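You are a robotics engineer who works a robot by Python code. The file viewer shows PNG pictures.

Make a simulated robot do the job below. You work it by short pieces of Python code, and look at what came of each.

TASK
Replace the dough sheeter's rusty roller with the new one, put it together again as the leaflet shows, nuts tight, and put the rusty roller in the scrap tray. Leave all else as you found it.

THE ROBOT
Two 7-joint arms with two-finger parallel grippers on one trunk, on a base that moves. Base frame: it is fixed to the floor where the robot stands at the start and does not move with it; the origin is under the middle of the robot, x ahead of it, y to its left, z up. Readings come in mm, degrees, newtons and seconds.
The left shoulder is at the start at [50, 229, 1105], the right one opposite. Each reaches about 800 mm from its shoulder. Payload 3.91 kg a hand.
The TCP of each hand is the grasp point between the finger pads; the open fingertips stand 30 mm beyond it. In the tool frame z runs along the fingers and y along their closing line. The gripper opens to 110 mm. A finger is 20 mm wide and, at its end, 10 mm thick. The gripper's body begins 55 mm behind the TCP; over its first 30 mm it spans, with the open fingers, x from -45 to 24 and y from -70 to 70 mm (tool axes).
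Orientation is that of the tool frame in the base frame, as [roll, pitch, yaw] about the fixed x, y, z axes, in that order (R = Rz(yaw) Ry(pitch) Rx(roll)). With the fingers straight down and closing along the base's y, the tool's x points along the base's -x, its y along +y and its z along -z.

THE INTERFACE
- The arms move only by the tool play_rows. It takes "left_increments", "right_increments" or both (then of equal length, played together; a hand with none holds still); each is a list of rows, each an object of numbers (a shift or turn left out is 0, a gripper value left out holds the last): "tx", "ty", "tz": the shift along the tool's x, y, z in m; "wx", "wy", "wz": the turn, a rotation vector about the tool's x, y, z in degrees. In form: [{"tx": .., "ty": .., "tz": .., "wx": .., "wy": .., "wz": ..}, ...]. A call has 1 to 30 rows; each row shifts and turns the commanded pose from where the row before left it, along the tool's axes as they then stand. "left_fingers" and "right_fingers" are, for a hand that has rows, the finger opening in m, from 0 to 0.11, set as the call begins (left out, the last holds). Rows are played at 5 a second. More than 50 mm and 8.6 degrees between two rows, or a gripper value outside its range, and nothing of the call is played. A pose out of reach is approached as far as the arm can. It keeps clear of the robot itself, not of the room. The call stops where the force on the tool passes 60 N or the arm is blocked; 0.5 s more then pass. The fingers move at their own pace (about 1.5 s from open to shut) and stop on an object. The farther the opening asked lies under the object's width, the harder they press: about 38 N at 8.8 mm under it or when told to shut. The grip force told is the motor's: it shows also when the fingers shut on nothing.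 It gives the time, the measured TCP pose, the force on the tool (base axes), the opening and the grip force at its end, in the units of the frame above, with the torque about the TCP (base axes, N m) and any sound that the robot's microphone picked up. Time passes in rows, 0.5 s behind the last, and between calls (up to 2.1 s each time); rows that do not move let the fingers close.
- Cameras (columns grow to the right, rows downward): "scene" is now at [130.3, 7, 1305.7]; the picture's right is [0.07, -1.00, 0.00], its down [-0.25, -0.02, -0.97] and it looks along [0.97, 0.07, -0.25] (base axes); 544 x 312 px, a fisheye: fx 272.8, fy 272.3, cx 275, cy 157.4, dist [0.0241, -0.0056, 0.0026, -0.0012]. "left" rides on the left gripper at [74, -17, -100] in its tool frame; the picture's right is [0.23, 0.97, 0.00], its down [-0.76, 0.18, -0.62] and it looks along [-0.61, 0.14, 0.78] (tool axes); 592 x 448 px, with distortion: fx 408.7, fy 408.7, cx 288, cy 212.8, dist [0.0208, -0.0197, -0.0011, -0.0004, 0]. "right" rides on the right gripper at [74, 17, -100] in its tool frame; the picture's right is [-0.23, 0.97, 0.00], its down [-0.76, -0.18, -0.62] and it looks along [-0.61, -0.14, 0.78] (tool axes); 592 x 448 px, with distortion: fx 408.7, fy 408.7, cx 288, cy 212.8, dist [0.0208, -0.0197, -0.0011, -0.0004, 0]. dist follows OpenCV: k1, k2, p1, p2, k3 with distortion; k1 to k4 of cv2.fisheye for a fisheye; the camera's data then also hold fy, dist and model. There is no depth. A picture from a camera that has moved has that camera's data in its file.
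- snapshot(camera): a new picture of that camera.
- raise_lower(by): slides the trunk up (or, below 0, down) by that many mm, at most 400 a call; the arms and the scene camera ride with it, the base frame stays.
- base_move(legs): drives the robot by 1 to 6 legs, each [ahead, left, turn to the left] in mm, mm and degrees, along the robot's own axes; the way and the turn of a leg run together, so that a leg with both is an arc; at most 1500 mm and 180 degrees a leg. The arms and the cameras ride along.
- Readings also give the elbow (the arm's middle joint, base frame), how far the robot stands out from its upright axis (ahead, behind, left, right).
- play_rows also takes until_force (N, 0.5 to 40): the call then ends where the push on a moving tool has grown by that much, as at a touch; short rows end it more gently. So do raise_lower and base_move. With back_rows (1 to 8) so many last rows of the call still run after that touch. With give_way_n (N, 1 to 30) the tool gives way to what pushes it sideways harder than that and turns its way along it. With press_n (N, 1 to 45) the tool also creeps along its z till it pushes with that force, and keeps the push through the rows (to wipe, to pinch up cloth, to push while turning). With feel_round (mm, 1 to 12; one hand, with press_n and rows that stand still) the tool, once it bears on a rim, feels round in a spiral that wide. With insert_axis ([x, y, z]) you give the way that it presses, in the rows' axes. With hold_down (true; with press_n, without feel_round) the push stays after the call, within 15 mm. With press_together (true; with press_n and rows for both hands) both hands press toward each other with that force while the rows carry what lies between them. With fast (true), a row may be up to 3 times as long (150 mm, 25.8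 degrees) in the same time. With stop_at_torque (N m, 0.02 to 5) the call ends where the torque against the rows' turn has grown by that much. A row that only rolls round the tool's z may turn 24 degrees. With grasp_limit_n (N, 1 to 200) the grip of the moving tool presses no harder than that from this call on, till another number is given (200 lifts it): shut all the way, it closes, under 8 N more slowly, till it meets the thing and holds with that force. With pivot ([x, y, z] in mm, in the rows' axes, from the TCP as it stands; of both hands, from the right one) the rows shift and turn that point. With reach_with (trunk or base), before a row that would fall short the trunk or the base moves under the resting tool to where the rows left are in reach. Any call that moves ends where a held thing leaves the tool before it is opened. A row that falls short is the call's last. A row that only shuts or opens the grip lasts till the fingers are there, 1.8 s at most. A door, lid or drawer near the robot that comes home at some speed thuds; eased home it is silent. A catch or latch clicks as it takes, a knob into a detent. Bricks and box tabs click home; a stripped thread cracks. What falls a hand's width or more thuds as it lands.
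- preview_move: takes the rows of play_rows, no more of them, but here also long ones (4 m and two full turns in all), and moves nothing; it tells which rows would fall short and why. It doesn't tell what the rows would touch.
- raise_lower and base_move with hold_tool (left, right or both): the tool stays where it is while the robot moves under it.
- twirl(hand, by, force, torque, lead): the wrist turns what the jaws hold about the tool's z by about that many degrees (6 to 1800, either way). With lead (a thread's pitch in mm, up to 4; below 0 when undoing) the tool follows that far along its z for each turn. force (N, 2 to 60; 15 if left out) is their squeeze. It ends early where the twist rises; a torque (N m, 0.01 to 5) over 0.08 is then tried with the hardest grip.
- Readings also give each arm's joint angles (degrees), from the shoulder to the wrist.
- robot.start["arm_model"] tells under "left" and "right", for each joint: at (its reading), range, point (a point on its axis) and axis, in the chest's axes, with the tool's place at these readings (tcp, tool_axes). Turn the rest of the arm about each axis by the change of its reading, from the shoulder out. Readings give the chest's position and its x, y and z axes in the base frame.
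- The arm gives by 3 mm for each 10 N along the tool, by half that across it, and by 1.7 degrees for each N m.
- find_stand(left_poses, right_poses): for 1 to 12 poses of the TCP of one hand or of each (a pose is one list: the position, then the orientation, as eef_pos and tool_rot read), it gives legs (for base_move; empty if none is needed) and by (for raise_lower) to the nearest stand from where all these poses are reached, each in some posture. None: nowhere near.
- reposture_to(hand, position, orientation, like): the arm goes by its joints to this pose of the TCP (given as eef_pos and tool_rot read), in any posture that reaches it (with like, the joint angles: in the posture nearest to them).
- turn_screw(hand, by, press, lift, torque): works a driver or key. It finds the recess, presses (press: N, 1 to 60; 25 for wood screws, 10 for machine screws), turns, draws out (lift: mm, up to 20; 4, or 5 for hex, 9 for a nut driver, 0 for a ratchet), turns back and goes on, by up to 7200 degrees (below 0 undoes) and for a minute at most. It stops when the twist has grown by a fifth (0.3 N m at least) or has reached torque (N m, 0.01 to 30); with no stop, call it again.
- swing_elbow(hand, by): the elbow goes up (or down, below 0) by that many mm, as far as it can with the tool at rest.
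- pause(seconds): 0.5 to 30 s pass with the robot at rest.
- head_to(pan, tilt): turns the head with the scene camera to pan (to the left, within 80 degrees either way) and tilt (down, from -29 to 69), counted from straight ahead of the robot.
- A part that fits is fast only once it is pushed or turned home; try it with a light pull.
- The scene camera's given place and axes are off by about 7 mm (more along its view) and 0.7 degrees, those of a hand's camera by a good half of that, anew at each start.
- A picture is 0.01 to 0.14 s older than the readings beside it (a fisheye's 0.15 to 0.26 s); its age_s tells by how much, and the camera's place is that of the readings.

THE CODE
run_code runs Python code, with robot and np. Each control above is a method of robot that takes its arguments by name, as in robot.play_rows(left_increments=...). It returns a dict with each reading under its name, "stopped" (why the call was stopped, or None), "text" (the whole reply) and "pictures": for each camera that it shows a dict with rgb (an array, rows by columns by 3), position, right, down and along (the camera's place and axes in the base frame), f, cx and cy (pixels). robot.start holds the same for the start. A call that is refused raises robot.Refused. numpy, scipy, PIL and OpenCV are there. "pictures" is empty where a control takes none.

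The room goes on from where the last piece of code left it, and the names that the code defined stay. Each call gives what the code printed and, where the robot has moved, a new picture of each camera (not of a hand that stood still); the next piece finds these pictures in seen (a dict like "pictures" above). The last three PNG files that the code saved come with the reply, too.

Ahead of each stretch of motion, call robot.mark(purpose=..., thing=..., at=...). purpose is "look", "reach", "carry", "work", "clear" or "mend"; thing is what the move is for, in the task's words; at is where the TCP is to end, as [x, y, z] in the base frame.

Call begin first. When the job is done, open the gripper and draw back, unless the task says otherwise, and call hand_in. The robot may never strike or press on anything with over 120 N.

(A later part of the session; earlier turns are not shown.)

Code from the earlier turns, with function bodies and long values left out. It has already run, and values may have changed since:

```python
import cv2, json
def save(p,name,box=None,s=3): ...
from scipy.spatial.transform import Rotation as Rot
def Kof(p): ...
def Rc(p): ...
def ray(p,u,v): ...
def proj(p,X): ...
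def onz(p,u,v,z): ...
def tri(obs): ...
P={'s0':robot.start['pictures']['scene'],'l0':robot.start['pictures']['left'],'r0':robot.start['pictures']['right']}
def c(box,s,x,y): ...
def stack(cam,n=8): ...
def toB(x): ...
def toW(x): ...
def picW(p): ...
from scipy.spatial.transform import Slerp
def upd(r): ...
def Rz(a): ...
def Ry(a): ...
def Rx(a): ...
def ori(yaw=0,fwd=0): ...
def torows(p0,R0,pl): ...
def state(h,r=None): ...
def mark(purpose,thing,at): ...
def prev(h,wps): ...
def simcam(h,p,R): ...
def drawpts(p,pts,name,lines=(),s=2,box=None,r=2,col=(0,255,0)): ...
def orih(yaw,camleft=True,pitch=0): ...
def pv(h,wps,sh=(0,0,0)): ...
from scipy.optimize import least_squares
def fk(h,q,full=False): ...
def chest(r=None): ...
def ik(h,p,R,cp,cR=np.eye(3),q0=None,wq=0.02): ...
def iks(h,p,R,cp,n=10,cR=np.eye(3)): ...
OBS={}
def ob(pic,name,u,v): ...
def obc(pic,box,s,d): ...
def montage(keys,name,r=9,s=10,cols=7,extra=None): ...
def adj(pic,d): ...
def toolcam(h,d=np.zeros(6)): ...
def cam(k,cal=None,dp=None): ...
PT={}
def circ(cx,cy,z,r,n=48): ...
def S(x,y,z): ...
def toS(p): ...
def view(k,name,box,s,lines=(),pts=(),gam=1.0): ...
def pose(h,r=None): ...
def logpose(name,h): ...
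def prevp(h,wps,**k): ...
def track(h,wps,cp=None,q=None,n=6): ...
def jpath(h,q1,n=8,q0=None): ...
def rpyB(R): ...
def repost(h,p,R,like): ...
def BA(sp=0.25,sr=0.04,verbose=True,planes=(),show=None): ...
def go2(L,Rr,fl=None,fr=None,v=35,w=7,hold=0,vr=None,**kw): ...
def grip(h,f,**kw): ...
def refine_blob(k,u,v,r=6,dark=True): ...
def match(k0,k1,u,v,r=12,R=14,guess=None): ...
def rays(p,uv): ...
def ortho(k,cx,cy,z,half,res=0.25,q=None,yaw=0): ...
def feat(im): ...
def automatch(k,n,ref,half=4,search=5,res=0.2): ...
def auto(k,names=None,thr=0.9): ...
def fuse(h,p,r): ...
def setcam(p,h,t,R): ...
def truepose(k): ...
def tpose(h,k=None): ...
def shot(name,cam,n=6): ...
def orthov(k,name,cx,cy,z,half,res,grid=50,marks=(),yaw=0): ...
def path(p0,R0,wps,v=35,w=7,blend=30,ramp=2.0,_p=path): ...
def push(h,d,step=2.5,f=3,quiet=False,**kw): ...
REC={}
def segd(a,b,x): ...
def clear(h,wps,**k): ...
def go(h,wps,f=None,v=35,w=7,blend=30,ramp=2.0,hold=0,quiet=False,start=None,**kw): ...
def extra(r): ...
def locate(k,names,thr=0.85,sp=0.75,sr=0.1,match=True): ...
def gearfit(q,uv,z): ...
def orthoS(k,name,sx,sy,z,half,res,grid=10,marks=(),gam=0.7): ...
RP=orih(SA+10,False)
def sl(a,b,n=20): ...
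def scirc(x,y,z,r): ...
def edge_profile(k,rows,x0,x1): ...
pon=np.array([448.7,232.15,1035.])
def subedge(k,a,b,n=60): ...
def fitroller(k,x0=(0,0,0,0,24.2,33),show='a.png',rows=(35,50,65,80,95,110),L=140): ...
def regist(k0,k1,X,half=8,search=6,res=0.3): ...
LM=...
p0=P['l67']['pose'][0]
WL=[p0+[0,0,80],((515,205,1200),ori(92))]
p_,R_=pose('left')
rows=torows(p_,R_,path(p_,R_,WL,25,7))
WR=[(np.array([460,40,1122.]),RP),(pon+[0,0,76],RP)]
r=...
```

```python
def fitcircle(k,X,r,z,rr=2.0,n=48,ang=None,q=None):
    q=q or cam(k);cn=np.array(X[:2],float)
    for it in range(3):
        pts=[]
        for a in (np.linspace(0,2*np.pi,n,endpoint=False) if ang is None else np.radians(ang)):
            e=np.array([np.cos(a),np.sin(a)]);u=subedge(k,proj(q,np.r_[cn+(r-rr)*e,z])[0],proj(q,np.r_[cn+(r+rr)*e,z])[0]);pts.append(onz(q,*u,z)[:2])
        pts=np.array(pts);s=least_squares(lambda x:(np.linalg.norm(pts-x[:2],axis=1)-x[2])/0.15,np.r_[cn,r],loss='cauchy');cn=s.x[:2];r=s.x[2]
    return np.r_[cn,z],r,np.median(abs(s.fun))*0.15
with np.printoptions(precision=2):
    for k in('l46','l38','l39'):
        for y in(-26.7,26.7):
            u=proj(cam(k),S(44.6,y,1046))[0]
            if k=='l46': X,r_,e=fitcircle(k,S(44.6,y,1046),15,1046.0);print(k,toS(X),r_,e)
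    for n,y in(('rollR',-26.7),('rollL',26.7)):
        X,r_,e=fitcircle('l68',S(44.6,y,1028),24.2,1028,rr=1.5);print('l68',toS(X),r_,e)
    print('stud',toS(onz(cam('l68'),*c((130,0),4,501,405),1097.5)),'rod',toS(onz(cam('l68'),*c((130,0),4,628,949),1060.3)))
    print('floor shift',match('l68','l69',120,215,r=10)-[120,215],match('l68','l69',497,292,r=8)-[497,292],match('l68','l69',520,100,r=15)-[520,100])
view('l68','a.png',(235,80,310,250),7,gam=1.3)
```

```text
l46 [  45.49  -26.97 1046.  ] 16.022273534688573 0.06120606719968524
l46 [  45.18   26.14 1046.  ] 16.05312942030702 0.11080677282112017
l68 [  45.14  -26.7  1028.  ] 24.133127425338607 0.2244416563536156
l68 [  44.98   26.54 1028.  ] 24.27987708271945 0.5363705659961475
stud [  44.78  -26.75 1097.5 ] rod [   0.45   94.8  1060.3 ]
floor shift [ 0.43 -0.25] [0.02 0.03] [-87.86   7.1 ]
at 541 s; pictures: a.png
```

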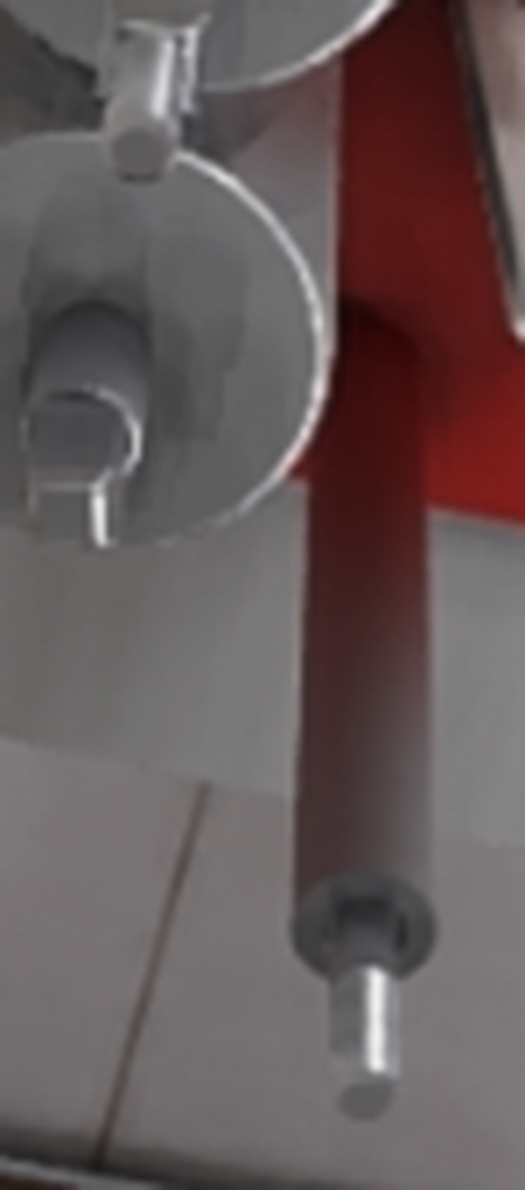

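```python
PT['bushR']=S(45.0,-26.6,1046);PT['bushL']=S(45.0,26.6,1046)
Q68=cam('l68');Q68['position']=Q68['position']+[-0.2,0.1,0]
def platepose(k,dz0,d0=(0,0),Q=Q68,rp=(0,0)):
    q=dict(Q);q['rgb']=P[k]['rgb'];obs=[];d=np.array([d0[0],d0[1],dz0])
    for n in('labFR','labBR','labFL','labBL'):
        X=onz(cam('l8'),*OBS[('l8',n)],PT[n][2]);t=feat(ortho('l8',*X,4,0.2));im=feat(ortho(k,*(PT[n]+d),9,0.2,q=q))
        m=cv2.matchTemplate(im,t,cv2.TM_CCOEFF_NORMED);_,mx,_,(j,i)=cv2.minMaxLoc(m)
        if mx<0.9 or not(0<i<m.shape[0]-1 and 0<j<m.shape[1]-1): continue
        di=0.5*(m[i-1,j]-m[i+1,j])/(m[i-1,j]-2*m[i,j]+m[i+1,j]);dj=0.5*(m[i,j-1]-m[i,j+1])/(m[i,j-1]-2*m[i,j]+m[i,j+1])
        Y=PT[n]+d+[5-(i+di)*0.2,5-(j+dj)*0.2,0];obs.append((PT[n],proj(q,Y)[0],Y-PT[n]))
    d=np.mean([o[2] for o in obs],0)
    for n in('bushR','bushL'):
        X,r_,e=fitcircle(k,PT[n]+d,16,PT[n][2]+dz0,q=q,rr=1.8);obs.append((PT[n],proj(q,X)[0],X-PT[n]))
    c0=S(30,0,1042);Xs=np.array([o[0] for o in obs]);U=np.array([o[1] for o in obs])
    def T(x,X): return (X-c0)@Rot.from_rotvec(np.radians(x[3:])).as_matrix().T+c0+x[:3]
    s=least_squares(lambda x:np.r_[(proj(q,T(x,Xs))-U).ravel()/0.3,(x[2]-dz0)/0.8,(x[3]-rp[0])/0.15,(x[4]-rp[1])/0.15],np.r_[d,0,0,0]);x=s.x
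    with np.printoptions(precision=2):
        print(k,'n',len(obs),'d',x,'sd',np.sqrt(np.diag(np.linalg.inv(s.jac.T@s.jac))),'rms',np.sqrt((s.fun[:-3]**2).mean())*0.3)
        for n,X in(('rodR',S(0,-95,1030)),('rodL',S(0,95,1030)),('bushR',S(45,-26.6,1030)),('bushL',S(45,26.6,1030))): print('  ',n,T(x,X)-X)
    return x
x=platepose('l69',76.5,(2,-0.7))
```

```text
l69 n 6 d [ 2.24 -0.8  75.51 -0.17 -0.03  0.07] sd [0.09 0.13 0.24 0.11 0.12 0.07] rms 0.18307559258179296
   rodR [ 2.37 -0.87 75.78]
   rodL [ 2.13 -0.88 75.21]
   bushR [ 2.28 -0.81 75.59]
   bushL [ 2.21 -0.82 75.43]
at 541 s; pictures: none, as the robot has not moved
```

```python
def steps(h,ds,R=None,**kw):
    p_,R_=pose(h);rows=torows(p_,R_,[(p_+np.array(d,float),R_ if R is None else R@R_) for d in ds])
    r=upd(robot.play_rows(**{h+'_increments':rows},**kw));print(state(h),'| stop:',r['stopped'],extra(r));return r
r=steps('right',[(-1.1,0.4,-2),(-2.2,0.85,-5),(-2.2,0.85,-9),(-2.2,0.85,-13),(-2.2,0.85,-17),(-2.2,0.85,-20)],until_force=6)
shot('l70','left');x=platepose('l70',55.5)
```

```text
right p=[ 447.6  232.9 1092.4] rpy=[-90.    0.1 102.4] F=[  0.    0.2 -12.6] T=[-0.18  0.65  0.02] open=12.0 grip=38.6 J=[ 69.5   1.9 -96.5 106.8 -21.7 -93.5   0.6] t=542.2 | stop: None stops so far: 1
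l70 n 6 d [-0.76  0.67 56.3  -0.16  0.01  0.14] sd [0.1  0.14 0.27 0.12 0.13 0.08] rms 0.19021272574897105
   rodR [-0.53  0.57 56.57]
   rodL [-0.99  0.55 56.04]
   bushR [-0.7   0.67 56.37]
   bushL [-0.83  0.67 56.22]
at 542 s; pictures: scene, right
```

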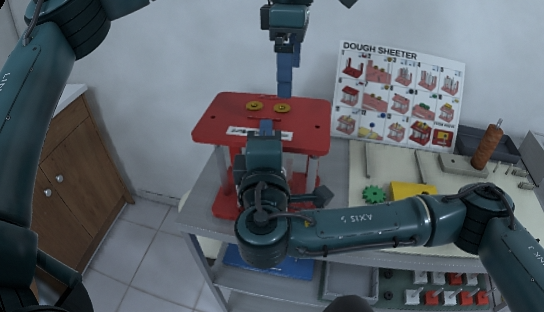

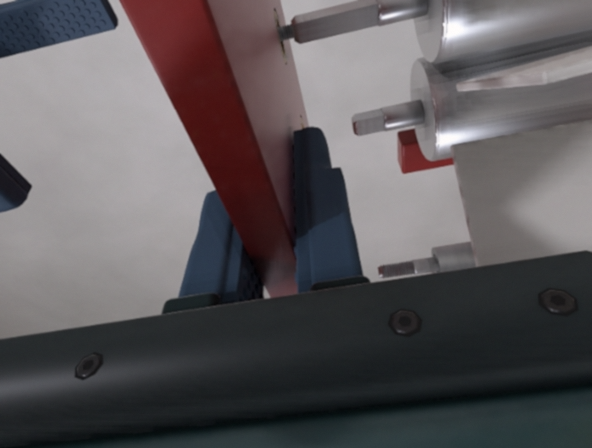

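```python
r=steps('right',[(0.3,-0.3,-1.5),(0.55,-0.5,-3)]+[(0.55,-0.5,-3-2.5*i) for i in range(1,9)],until_force=5)
shot('l71','left');x=platepose('l71',pose('right')[0][2]-1036)
```

```text
right p=[ 448.5  232.1 1068.7] rpy=[-90.    0.1 102.4] F=[  0.9   0.6 -11.6] T=[-0.16  0.72 -0.02] open=12.0 grip=38.0 J=[ 67.3   2.1 -98.6 104.9 -24.3 -92.5   2.6] t=544.6 | stop: None stops so far: 1
l71 n 6 d [-0.63  0.16 33.09 -0.07  0.04  0.06] sd [0.11 0.15 0.31 0.12 0.13 0.08] rms 0.12338385365930105
   rodR [-0.54  0.11 33.22]
   rodL [-0.73  0.11 33.01]
   bushR [-0.61  0.16 33.11]
   bushL [-0.67  0.16 33.05]
at 545 s; pictures: scene, right
```

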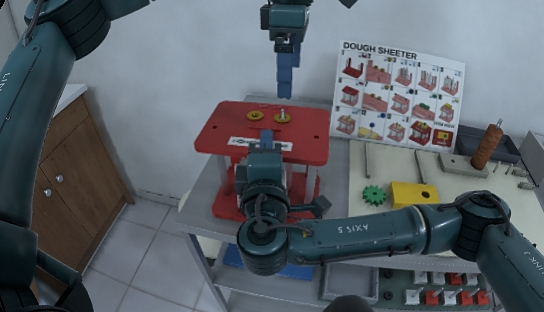

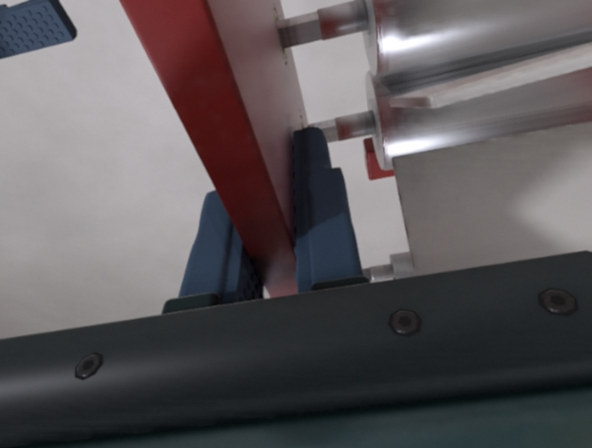

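```python
r=steps('right',[(0.3,-0.05,-1),(0.5,-0.1,-2)]+[(0.5,-0.1,-2-2*i) for i in range(1,19)],until_force=8)
shot('l72','left');x=platepose('l72',pose('right')[0][2]-1036)
view('l72','a.png',(150,30,450,260),4.5,gam=0.8)
```

```text
right p=[ 450.2  232.5 1045. ] rpy=[-90.5   1.4 102.3] F=[-0.1 -1.3 -6.7] T=[-0.62  0.51 -0.03] open=12.0 grip=37.7 J=[  66.2    1.7 -101.7  102.1  -26.3  -91.8    4.8] t=548.3 | stop: stopped in row 16 (right hand): the force on the tool changed by as much as was asked; the commanded pose now lies on the row's line, as far along as the tool got stops so far: 1
l72 n 6 d [ 0.6   1.39  7.01 -0.35 -0.22 -0.16] sd [0.11 0.16 0.35 0.13 0.14 0.08] rms 0.3450302892868425
   rodR [0.38 1.39 7.49]
   rodL [0.91 1.41 6.31]
   bushR [0.57 1.27 7.23]
   bushL [0.72 1.28 6.9 ]
at 548 s; pictures: scene, right, a.png
```

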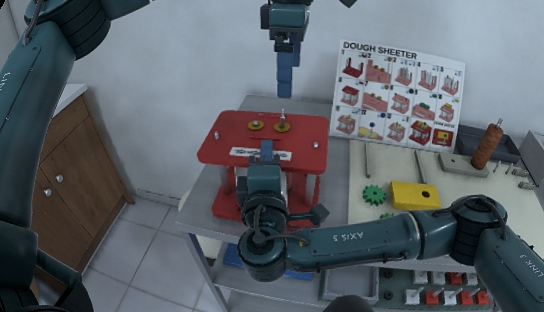

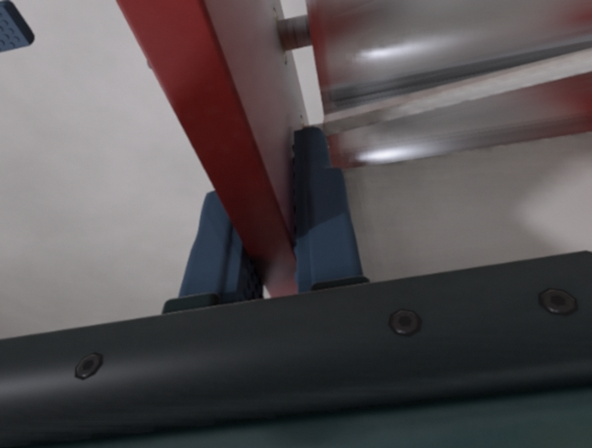

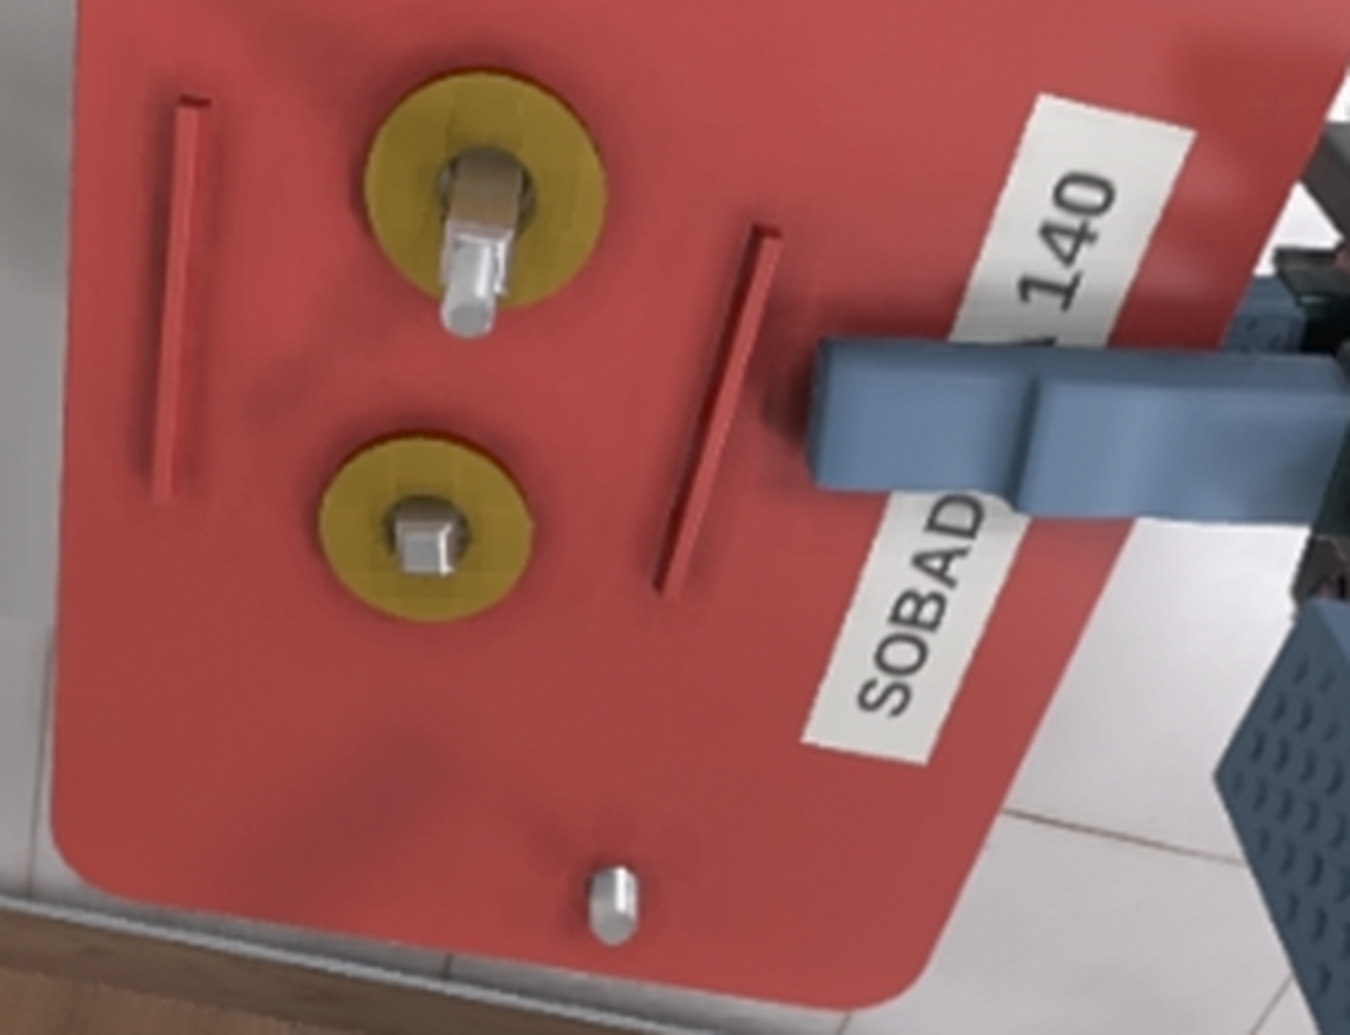

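```python
shot('r72','right');shot('s72','scene')
Rrel=Rot.from_matrix(P['r72']['pose'][1]@REC['plate_on'][1].T).as_rotvec(degrees=True);print(Rrel)
x=platepose('l72',10,rp=Rrel[:2])
view('s72','a.png',(190,100,340,200),9,gam=0.7)
view('r69','b.png',(400,220,540,290),9,gam=0.8)
r=upd(robot.pause(seconds=0.6));print(r['right_mean force'],state('right'))
```

```text
[-1.3 -0.8  0.1]
l72 n 6 d [ 0.81  1.05  8.24 -1.25 -0.79 -0.15] sd [0.11 0.16 0.35 0.13 0.13 0.08] rms 0.1946238026623465
   rodR [0.72 0.88 9.97]
   rodL [1.23 0.85 5.73]
   bushR [0.9  0.76 9.03]
   bushL [1.05 0.75 7.84]
[1.44, -0.71, -5.88] right p=[ 448.8  233.1 1041.2] rpy=[-90.1   0.3 102.2] F=[  0.1  -1.5 -11.9] T=[-0.11  0.71 -0.11] open=12.0 grip=38.6 J=[  65.9    1.6 -101.6  102.   -26.3  -91.8    5.5] t=548.9
at 549 s; pictures: scene, right, a.png, b.png
```

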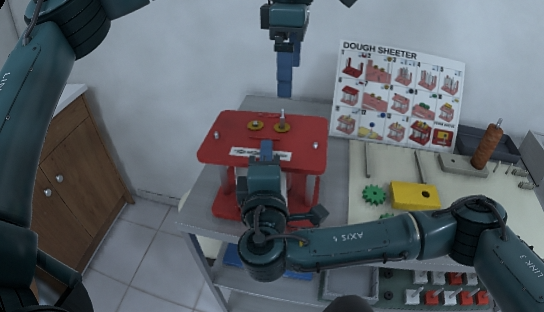

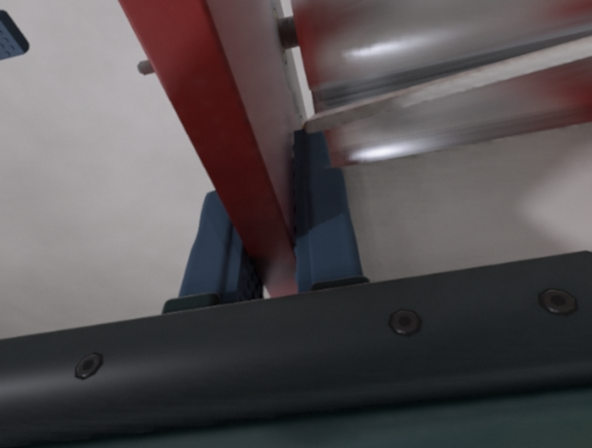

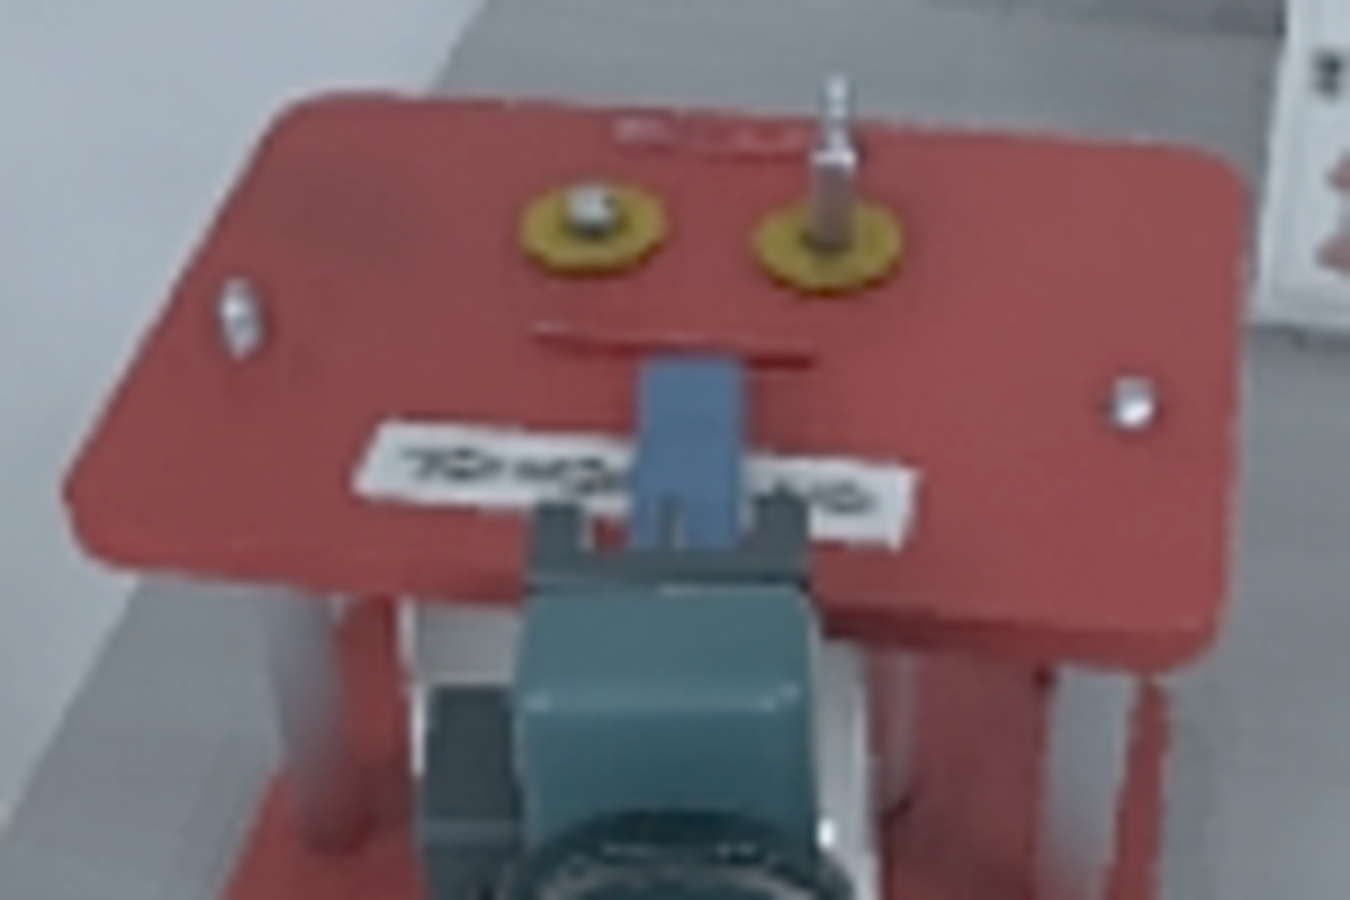

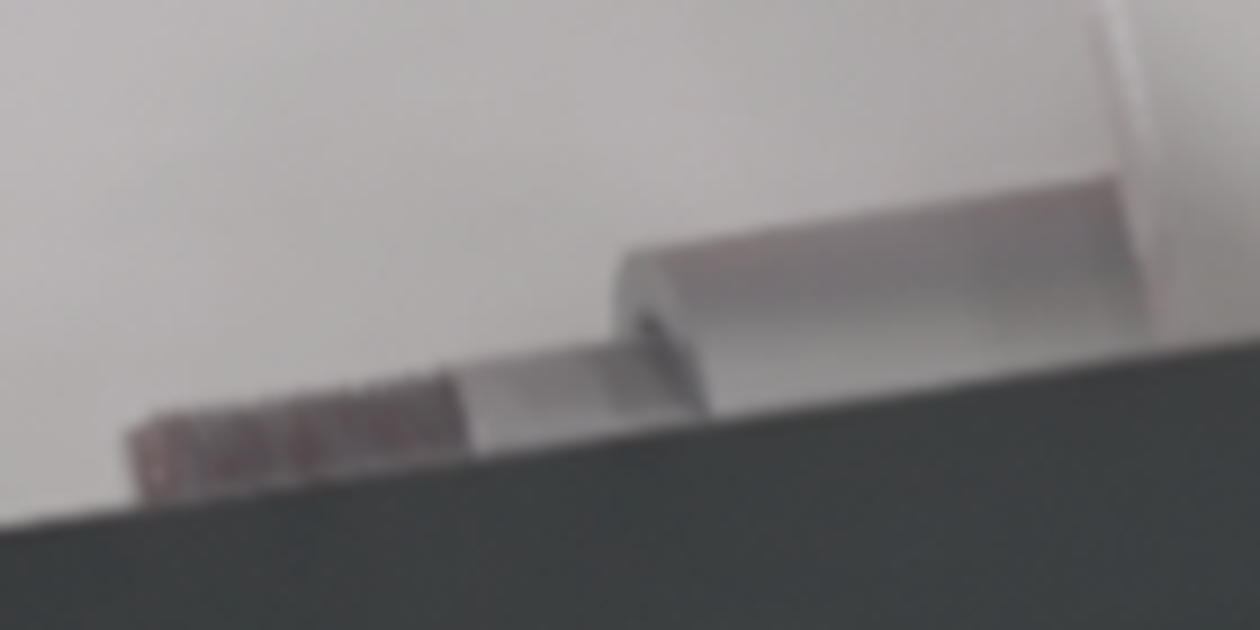

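```python
r=steps('right',[(-0.2,-0.3,-1),(-0.4,-0.5,-2)]+[(-0.4,-0.5,-2-1.5*i) for i in range(1,8)],until_force=11)
shot('l73','left');x=platepose('l73',0.5)
shot('r73','right');a=P['r48']['rgb'][0:310,100:420];b=P['r73']['rgb'][0:310,100:420]
im=np.hstack([a,b]);im=(255*(im/255)**0.6).astype(np.uint8);save(im,'a.png',None,2.3)
```

```text
right p=[ 448.5  233.  1034.8] rpy=[-91.    0.2 102.1] F=[-0.7 -1.2 -4.8] T=[-0.1   0.46 -0.05] open=12.0 grip=37.9 J=[  64.7    1.5 -102.3  100.8  -28.2  -91.5    6.7] t=551.9 | stop: stopped in row 9 (right hand): the force on the tool changed by as much as was asked; the commanded pose now lies on the row's line, as far along as the tool got stops so far: 1
l73 n 6 d [ 0.38  0.82 -0.75  0.01 -0.11 -0.09] sd [0.11 0.16 0.36 0.13 0.14 0.09] rms 0.22809159491192674
   rodR [ 0.25  0.87 -0.82]
   rodL [ 0.56  0.88 -0.81]
   bushR [ 0.36  0.8  -0.72]
   bushL [ 0.45  0.8  -0.72]
at 552 s; pictures: scene, right, a.png
```

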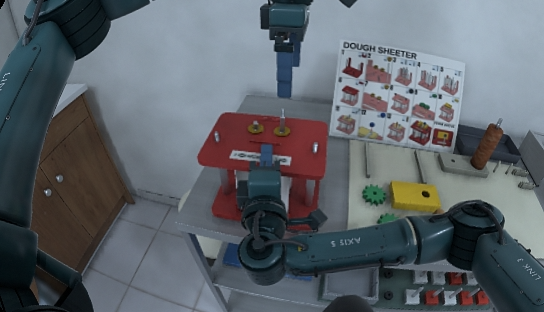

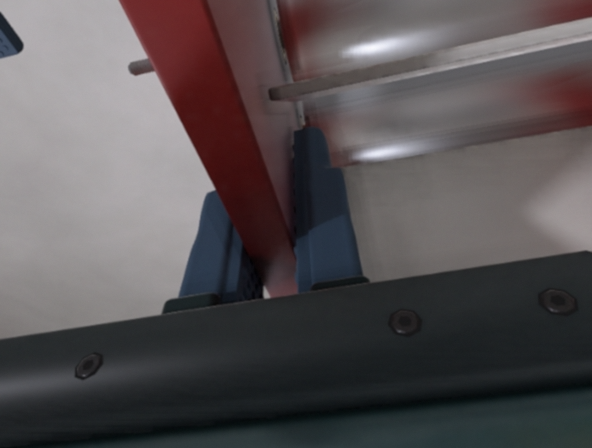

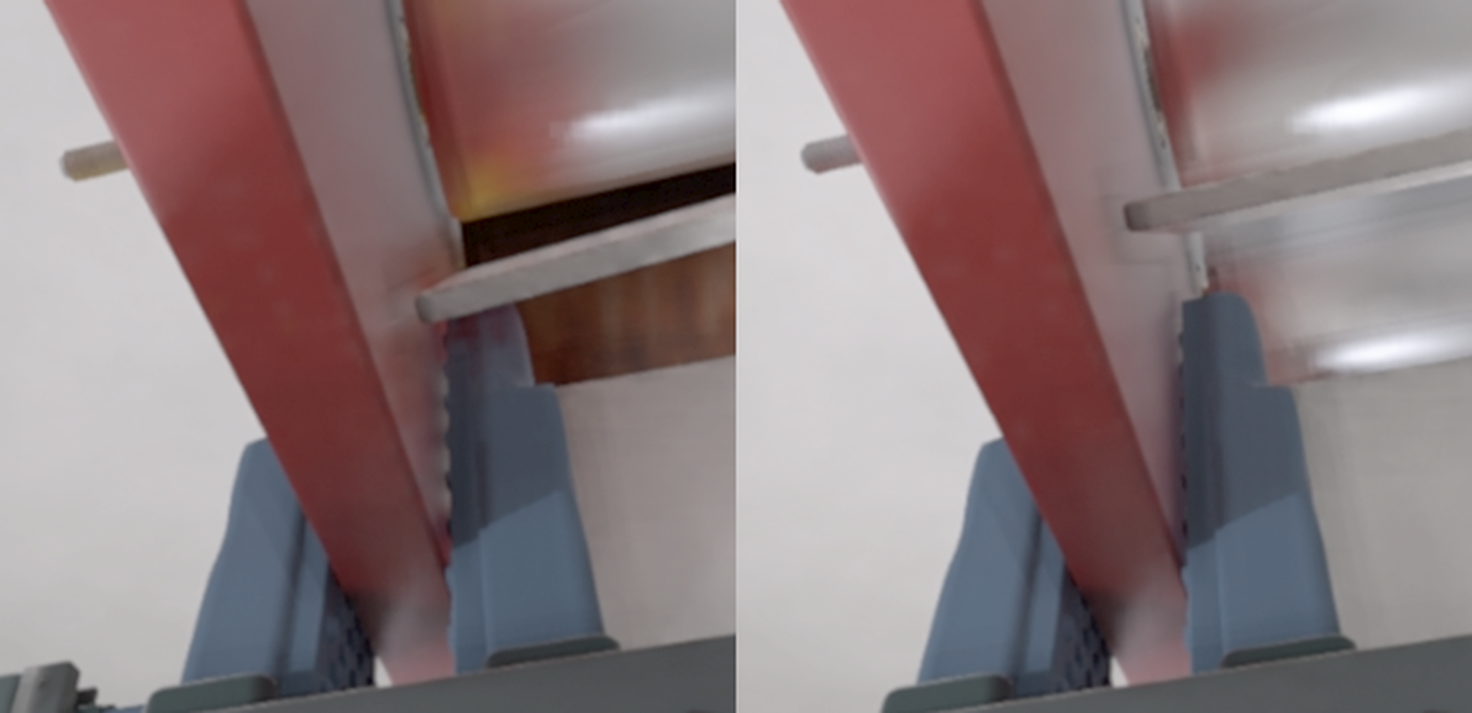

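```python
q=Q68
print('right guide top',[toS(onz(q,*c((130,0),4,*u),1028)) for u in[(762,364),(1097,238)]])
print('left guide top',[toS(onz(q,*c((130,0),4,*u),1028)) for u in[(722,505),(912,698)]])
print('slots',[toS(onz(q,*c((130,0),4,*u),896)) for u in[(712,92),(836,440),(690,275)]])
print('slot fronts',[toS(onz(cam('l3'),*c((230,0),4.5,*u),896)) for u in[(424,158),(798,226)]])
for k in('r48','r49','r50','r72','r73'):
    pass
view('r73','a.png',(240,20,592,200),4,gam=0.8);view('r48','b.png',(240,20,592,200),4,gam=0.8)
shot('s73','scene');view('s73','c.png',(190,140,340,240),8,gam=0.7)
```

```text
right guide top [array([   1.4,  -13.7, 1028. ]), array([ -46.3,  -46.4, 1028. ])]
left guide top [array([   1.3,   13.4, 1028. ]), array([ -46.1,   45.4, 1028. ])]
slots [array([  8.3, -24. , 896. ]), array([-45.,  51., 896.]), array([  3. ,  17.7, 896. ])]
slot fronts [array([-42.7, -54.7, 896. ]), array([-44.5,  48.9, 896. ])]
at 552 s; pictures: a.png, b.png, c.png
```

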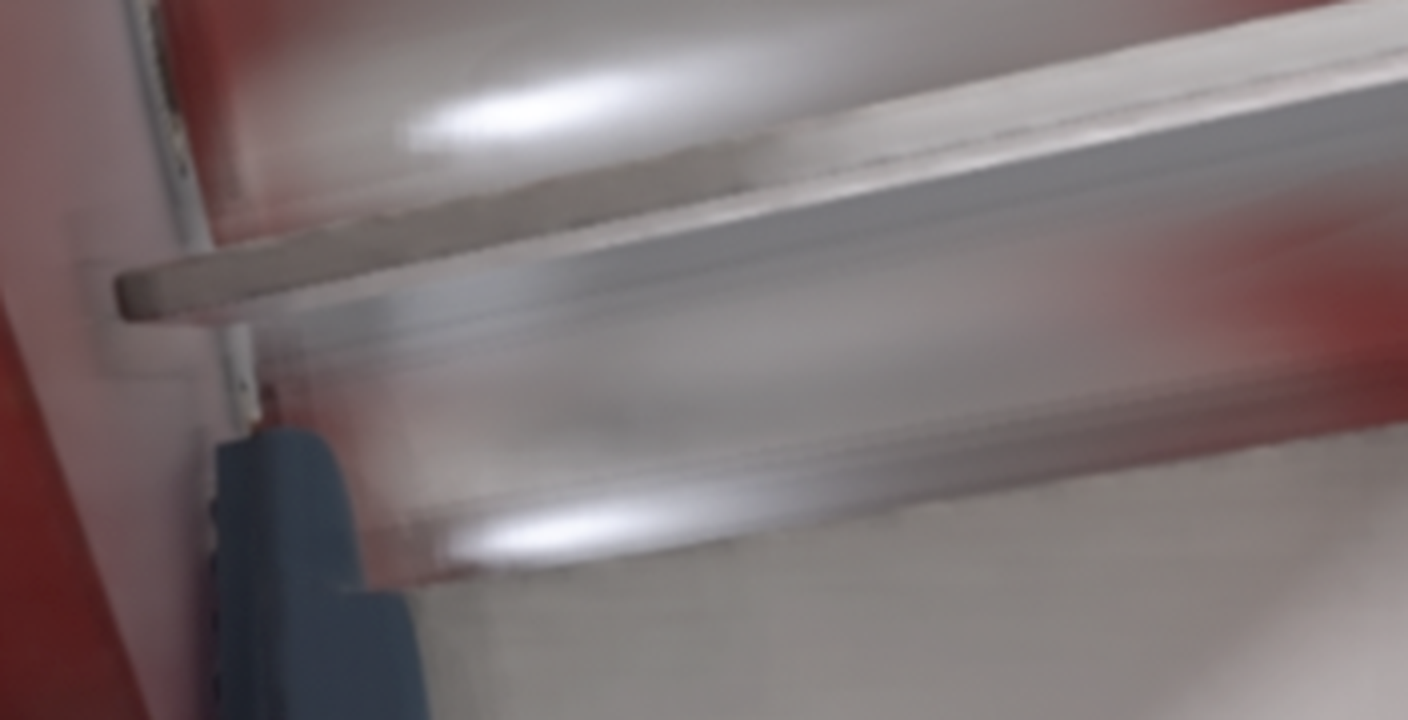

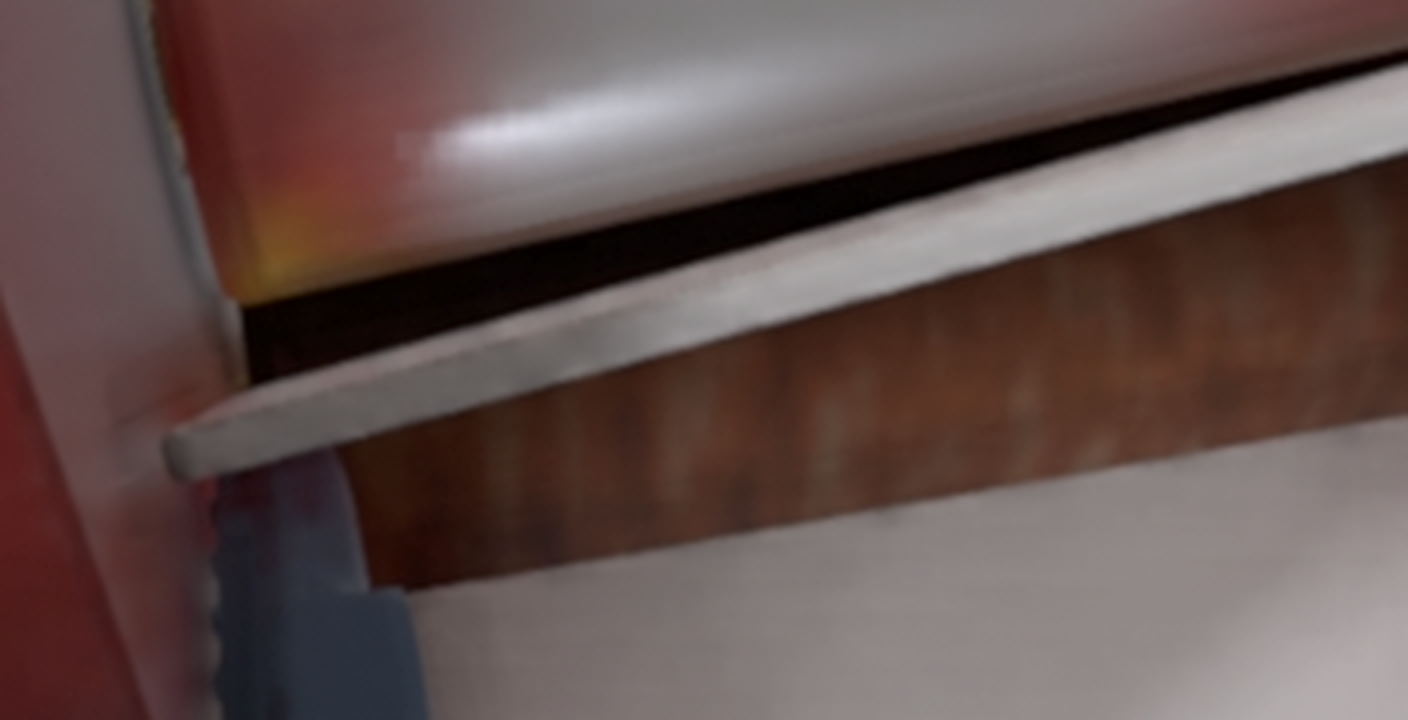

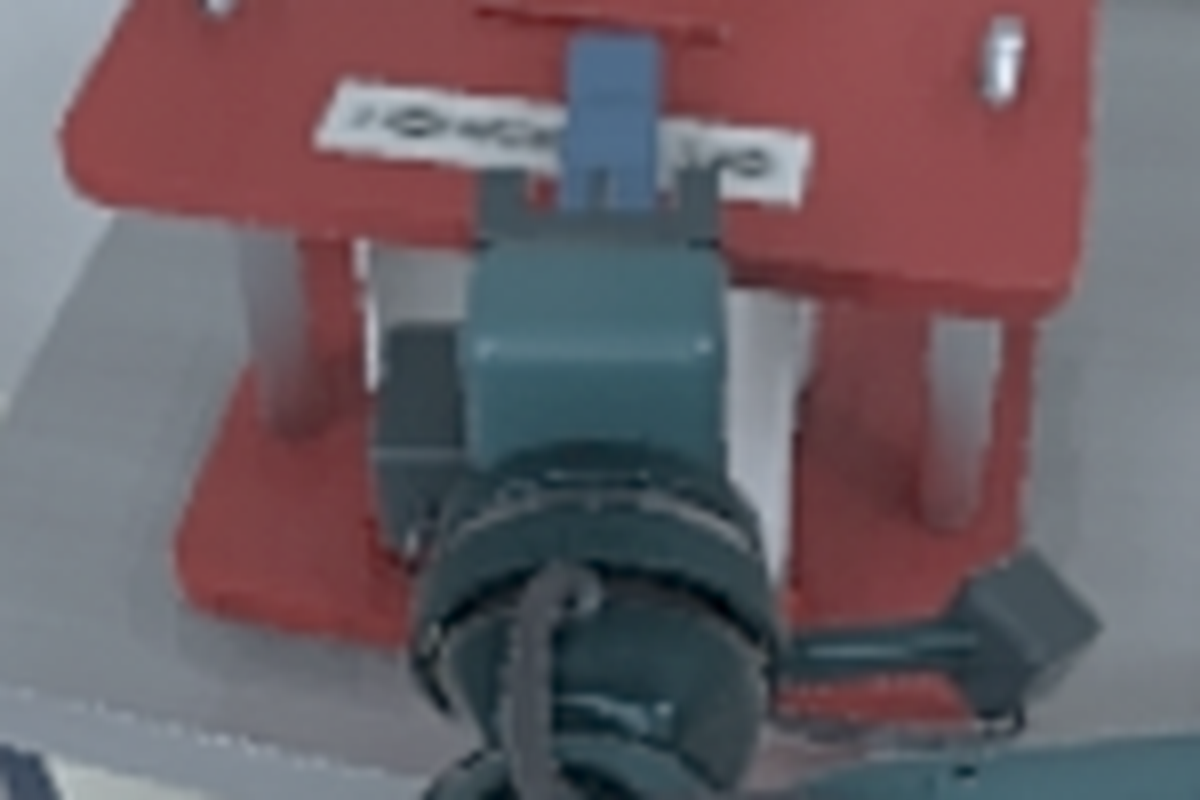

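```python
mark('clear','top plate',(425,-240,1130))
grip('right',26)
p_,R_=pose('right')
r=go('right',[(p_-82*RP[:,2]+[0,2,1],RP)],v=18)
shot('r74','right');shot('l74','left');x=platepose('l74',0)
a=P['r47']['rgb'][0:230,230:592];b=P['r74']['rgb'][0:230,230:592];save(np.vstack([a,b]),'a.png',None,2.6)
```

```text
right p=[ 448.7  232.3 1032.8] rpy=[-90.    0.1 102.1] F=[ 1.4 -0.2 -0.4] T=[-0.   -0.01  0.  ] open=25.9 grip=0.0 J=[  64.5    1.6 -101.9  100.9  -27.4  -91.2    6.4] t=553.7 | stop: None | stops so far: 1
right p=[ 367.8  216.1 1033.2] rpy=[-89.9   0.1 102.1] F=[ 0.  -0.8  0.2] T=[0.03 0.01 0.01] open=25.9 grip=0.0 J=[  59.6    1.4 -105.7  113.3  -33.7 -104.2    1.4] t=555.5 | stop: None | stops so far: 1
l74 n 6 d [ 1.01  0.65 -1.06  0.07  0.07 -0.29] sd [0.11 0.16 0.36 0.13 0.14 0.09] rms 0.24177665379339294
   rodR [ 0.5   0.8  -1.15]
   rodL [ 1.47  0.84 -0.9 ]
   bushR [ 0.86  0.58 -1.12]
   bushL [ 1.13  0.59 -1.04]
at 555 s; pictures: scene, right, a.png
```

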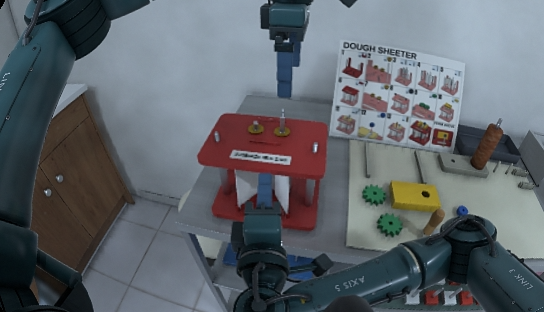

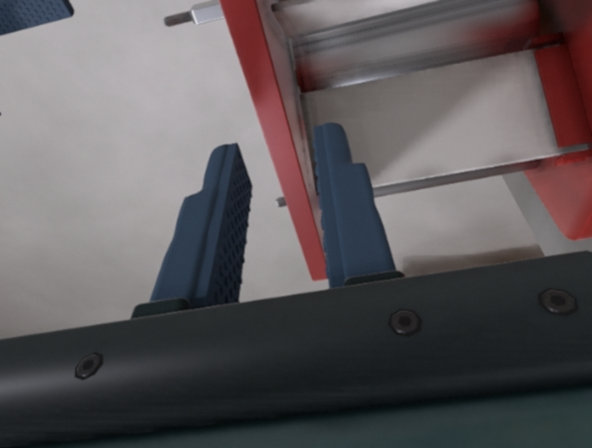

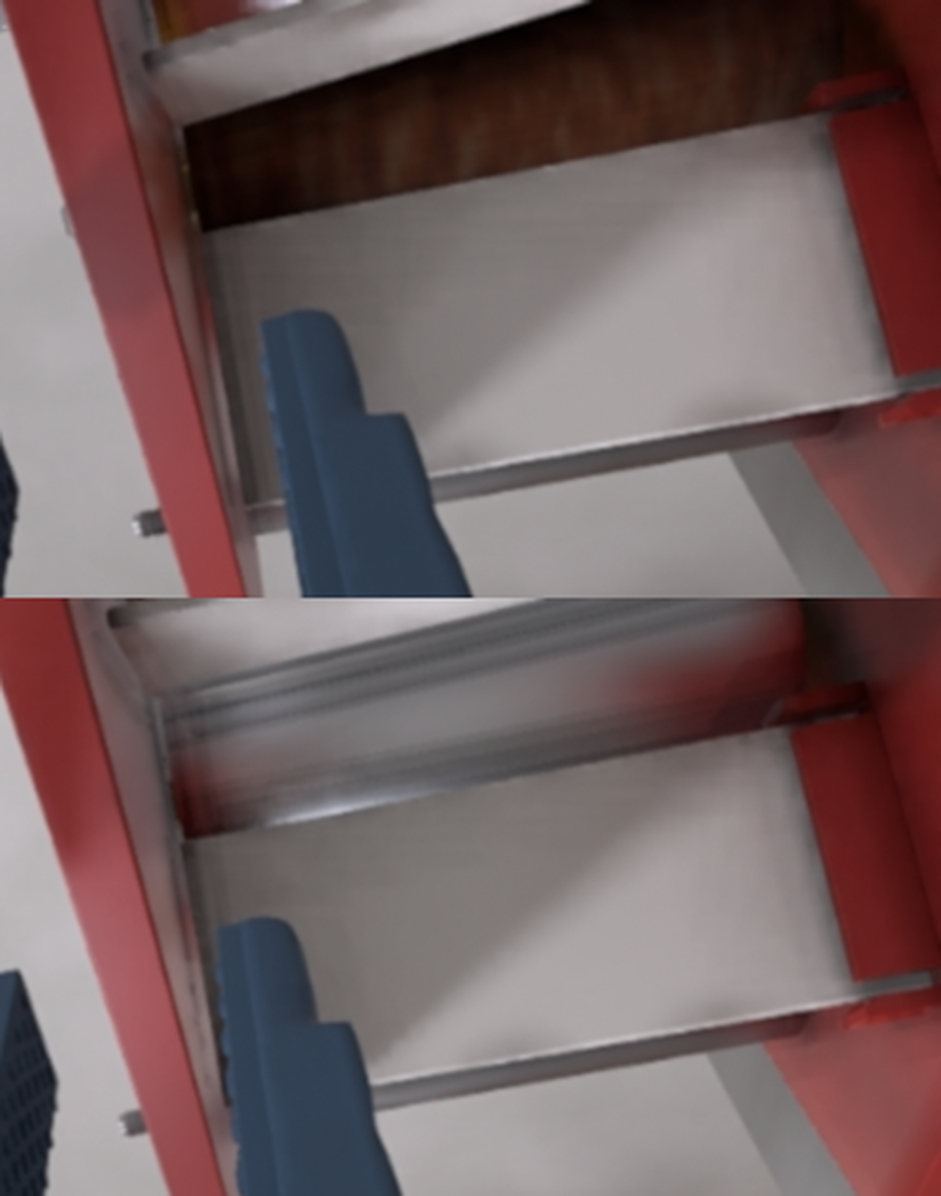

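```python
a=tri([(cam('r47'),*c((230,0),8,445,183)),(cam('r48'),*c((240,20),4,168,455))]);b=tri([(cam('r74'),*c((230,0),2.6,112,20)),(cam('r73'),*c((240,20),4,120,297))])
print('before',toS(a[0]),a[1],'now',toS(b[0]),b[1])
shot('s74','scene');view('s74','a.png',(195,140,335,240),9,gam=0.7)
```

```text
before [ -42.2  -43.5 1027.5] [0.24507138984607515, 0.24507138984579022] now [ -43.6  -54.2 1026.8] [0.04568980909865627, 0.04568980909846492]
at 555 s; pictures: a.png
```

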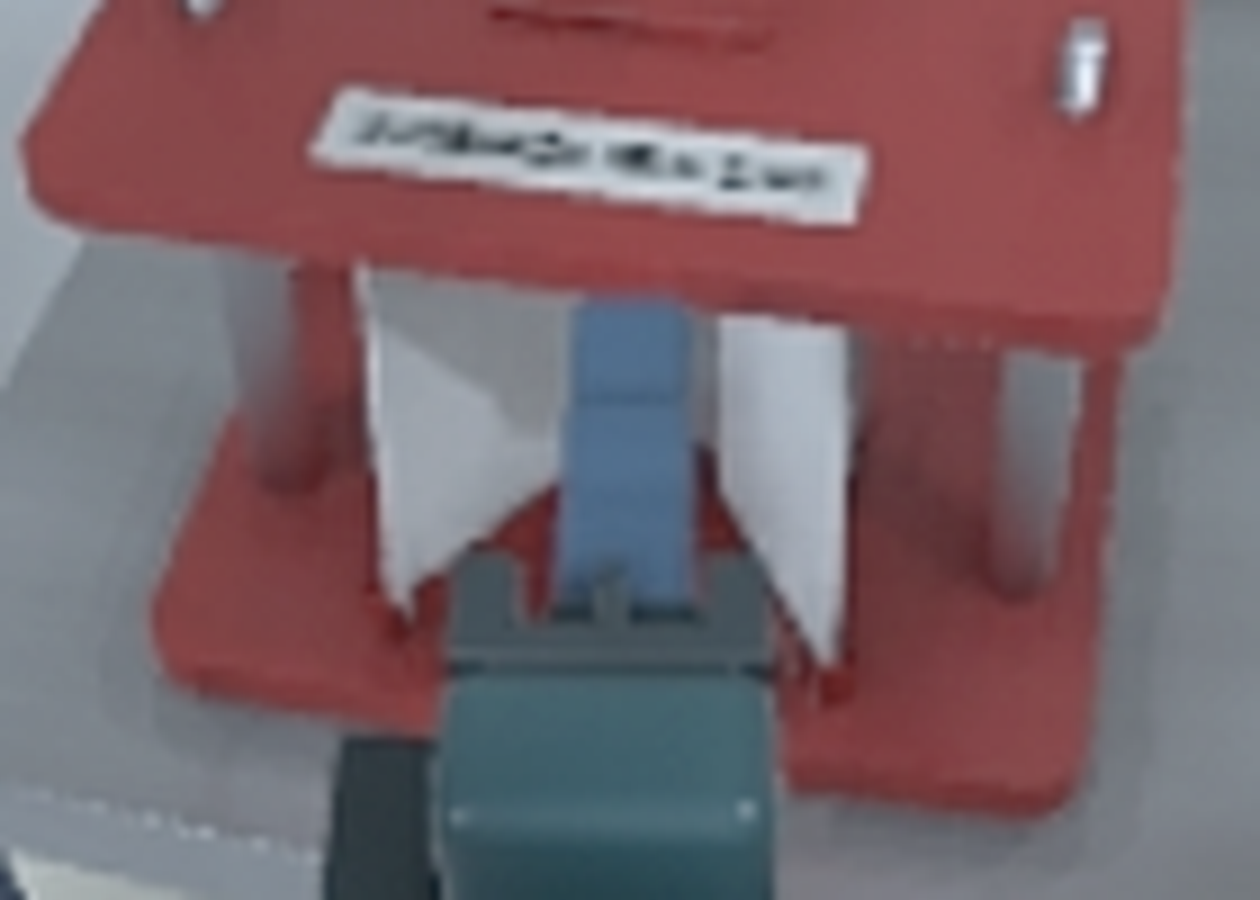

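```python
view('l74','a.png',(235,80,310,250),7,gam=1.0)
print('rod px',c((235,80),7,363,1098),proj(Q68,S(0,95,1060.3)),'stud',proj(Q68,S(44.6,-26.7,1097.5)))
p_,R_=pose('right');Rw=ori(15,90)
mid=Slerp([0,1],Rot.from_matrix([R_,Rw]))
WR=[((400,50,1075),mid(0.3).as_matrix()),((462,-130,1120),mid(0.7).as_matrix()),((470,-255,1135),Rw)]
if prevp('right',WR,v=38,w=8):
    r=go('right',WR,v=38,w=8,f=46)
    shot('l75','left',10)
    mark('reach','black nut',REC['nutR_park'][0])
    cp,cR=chest();d=cR.T@(np.array([45,-148,0])-cp*[1,1,0])
    r=upd(robot.base_move(legs=[[float(d[0]),float(d[1]),0]]));print(r['stopped'],chest()[0],r['robot x, y, heading'])
    view('l75','b.png',(235,80,310,250),7,gam=1.0)
```

```text
rod px (286.42857142857144, 236.42857142857142) [[286.9 237. ]] stud [[254.9 100.8]]
16 every row is in reach
right p=[ 471.3 -255.  1135.3] rpy=[ 139.   -89.7 -123.9] F=[-0.3 -0.3  0.2] T=[ 0.03  0.01 -0.03] open=46.1 grip=0.0 J=[ 57.3  96.  -75.6 122.5 -60.3 -21.2 145.1] t=559.1 | stop: None | stops so far: 1
None [  45.7 -149.5 1212.3] [473.7, -604.2, 28.1]
at 562 s; pictures: scene, right, left, a.png, b.png
```

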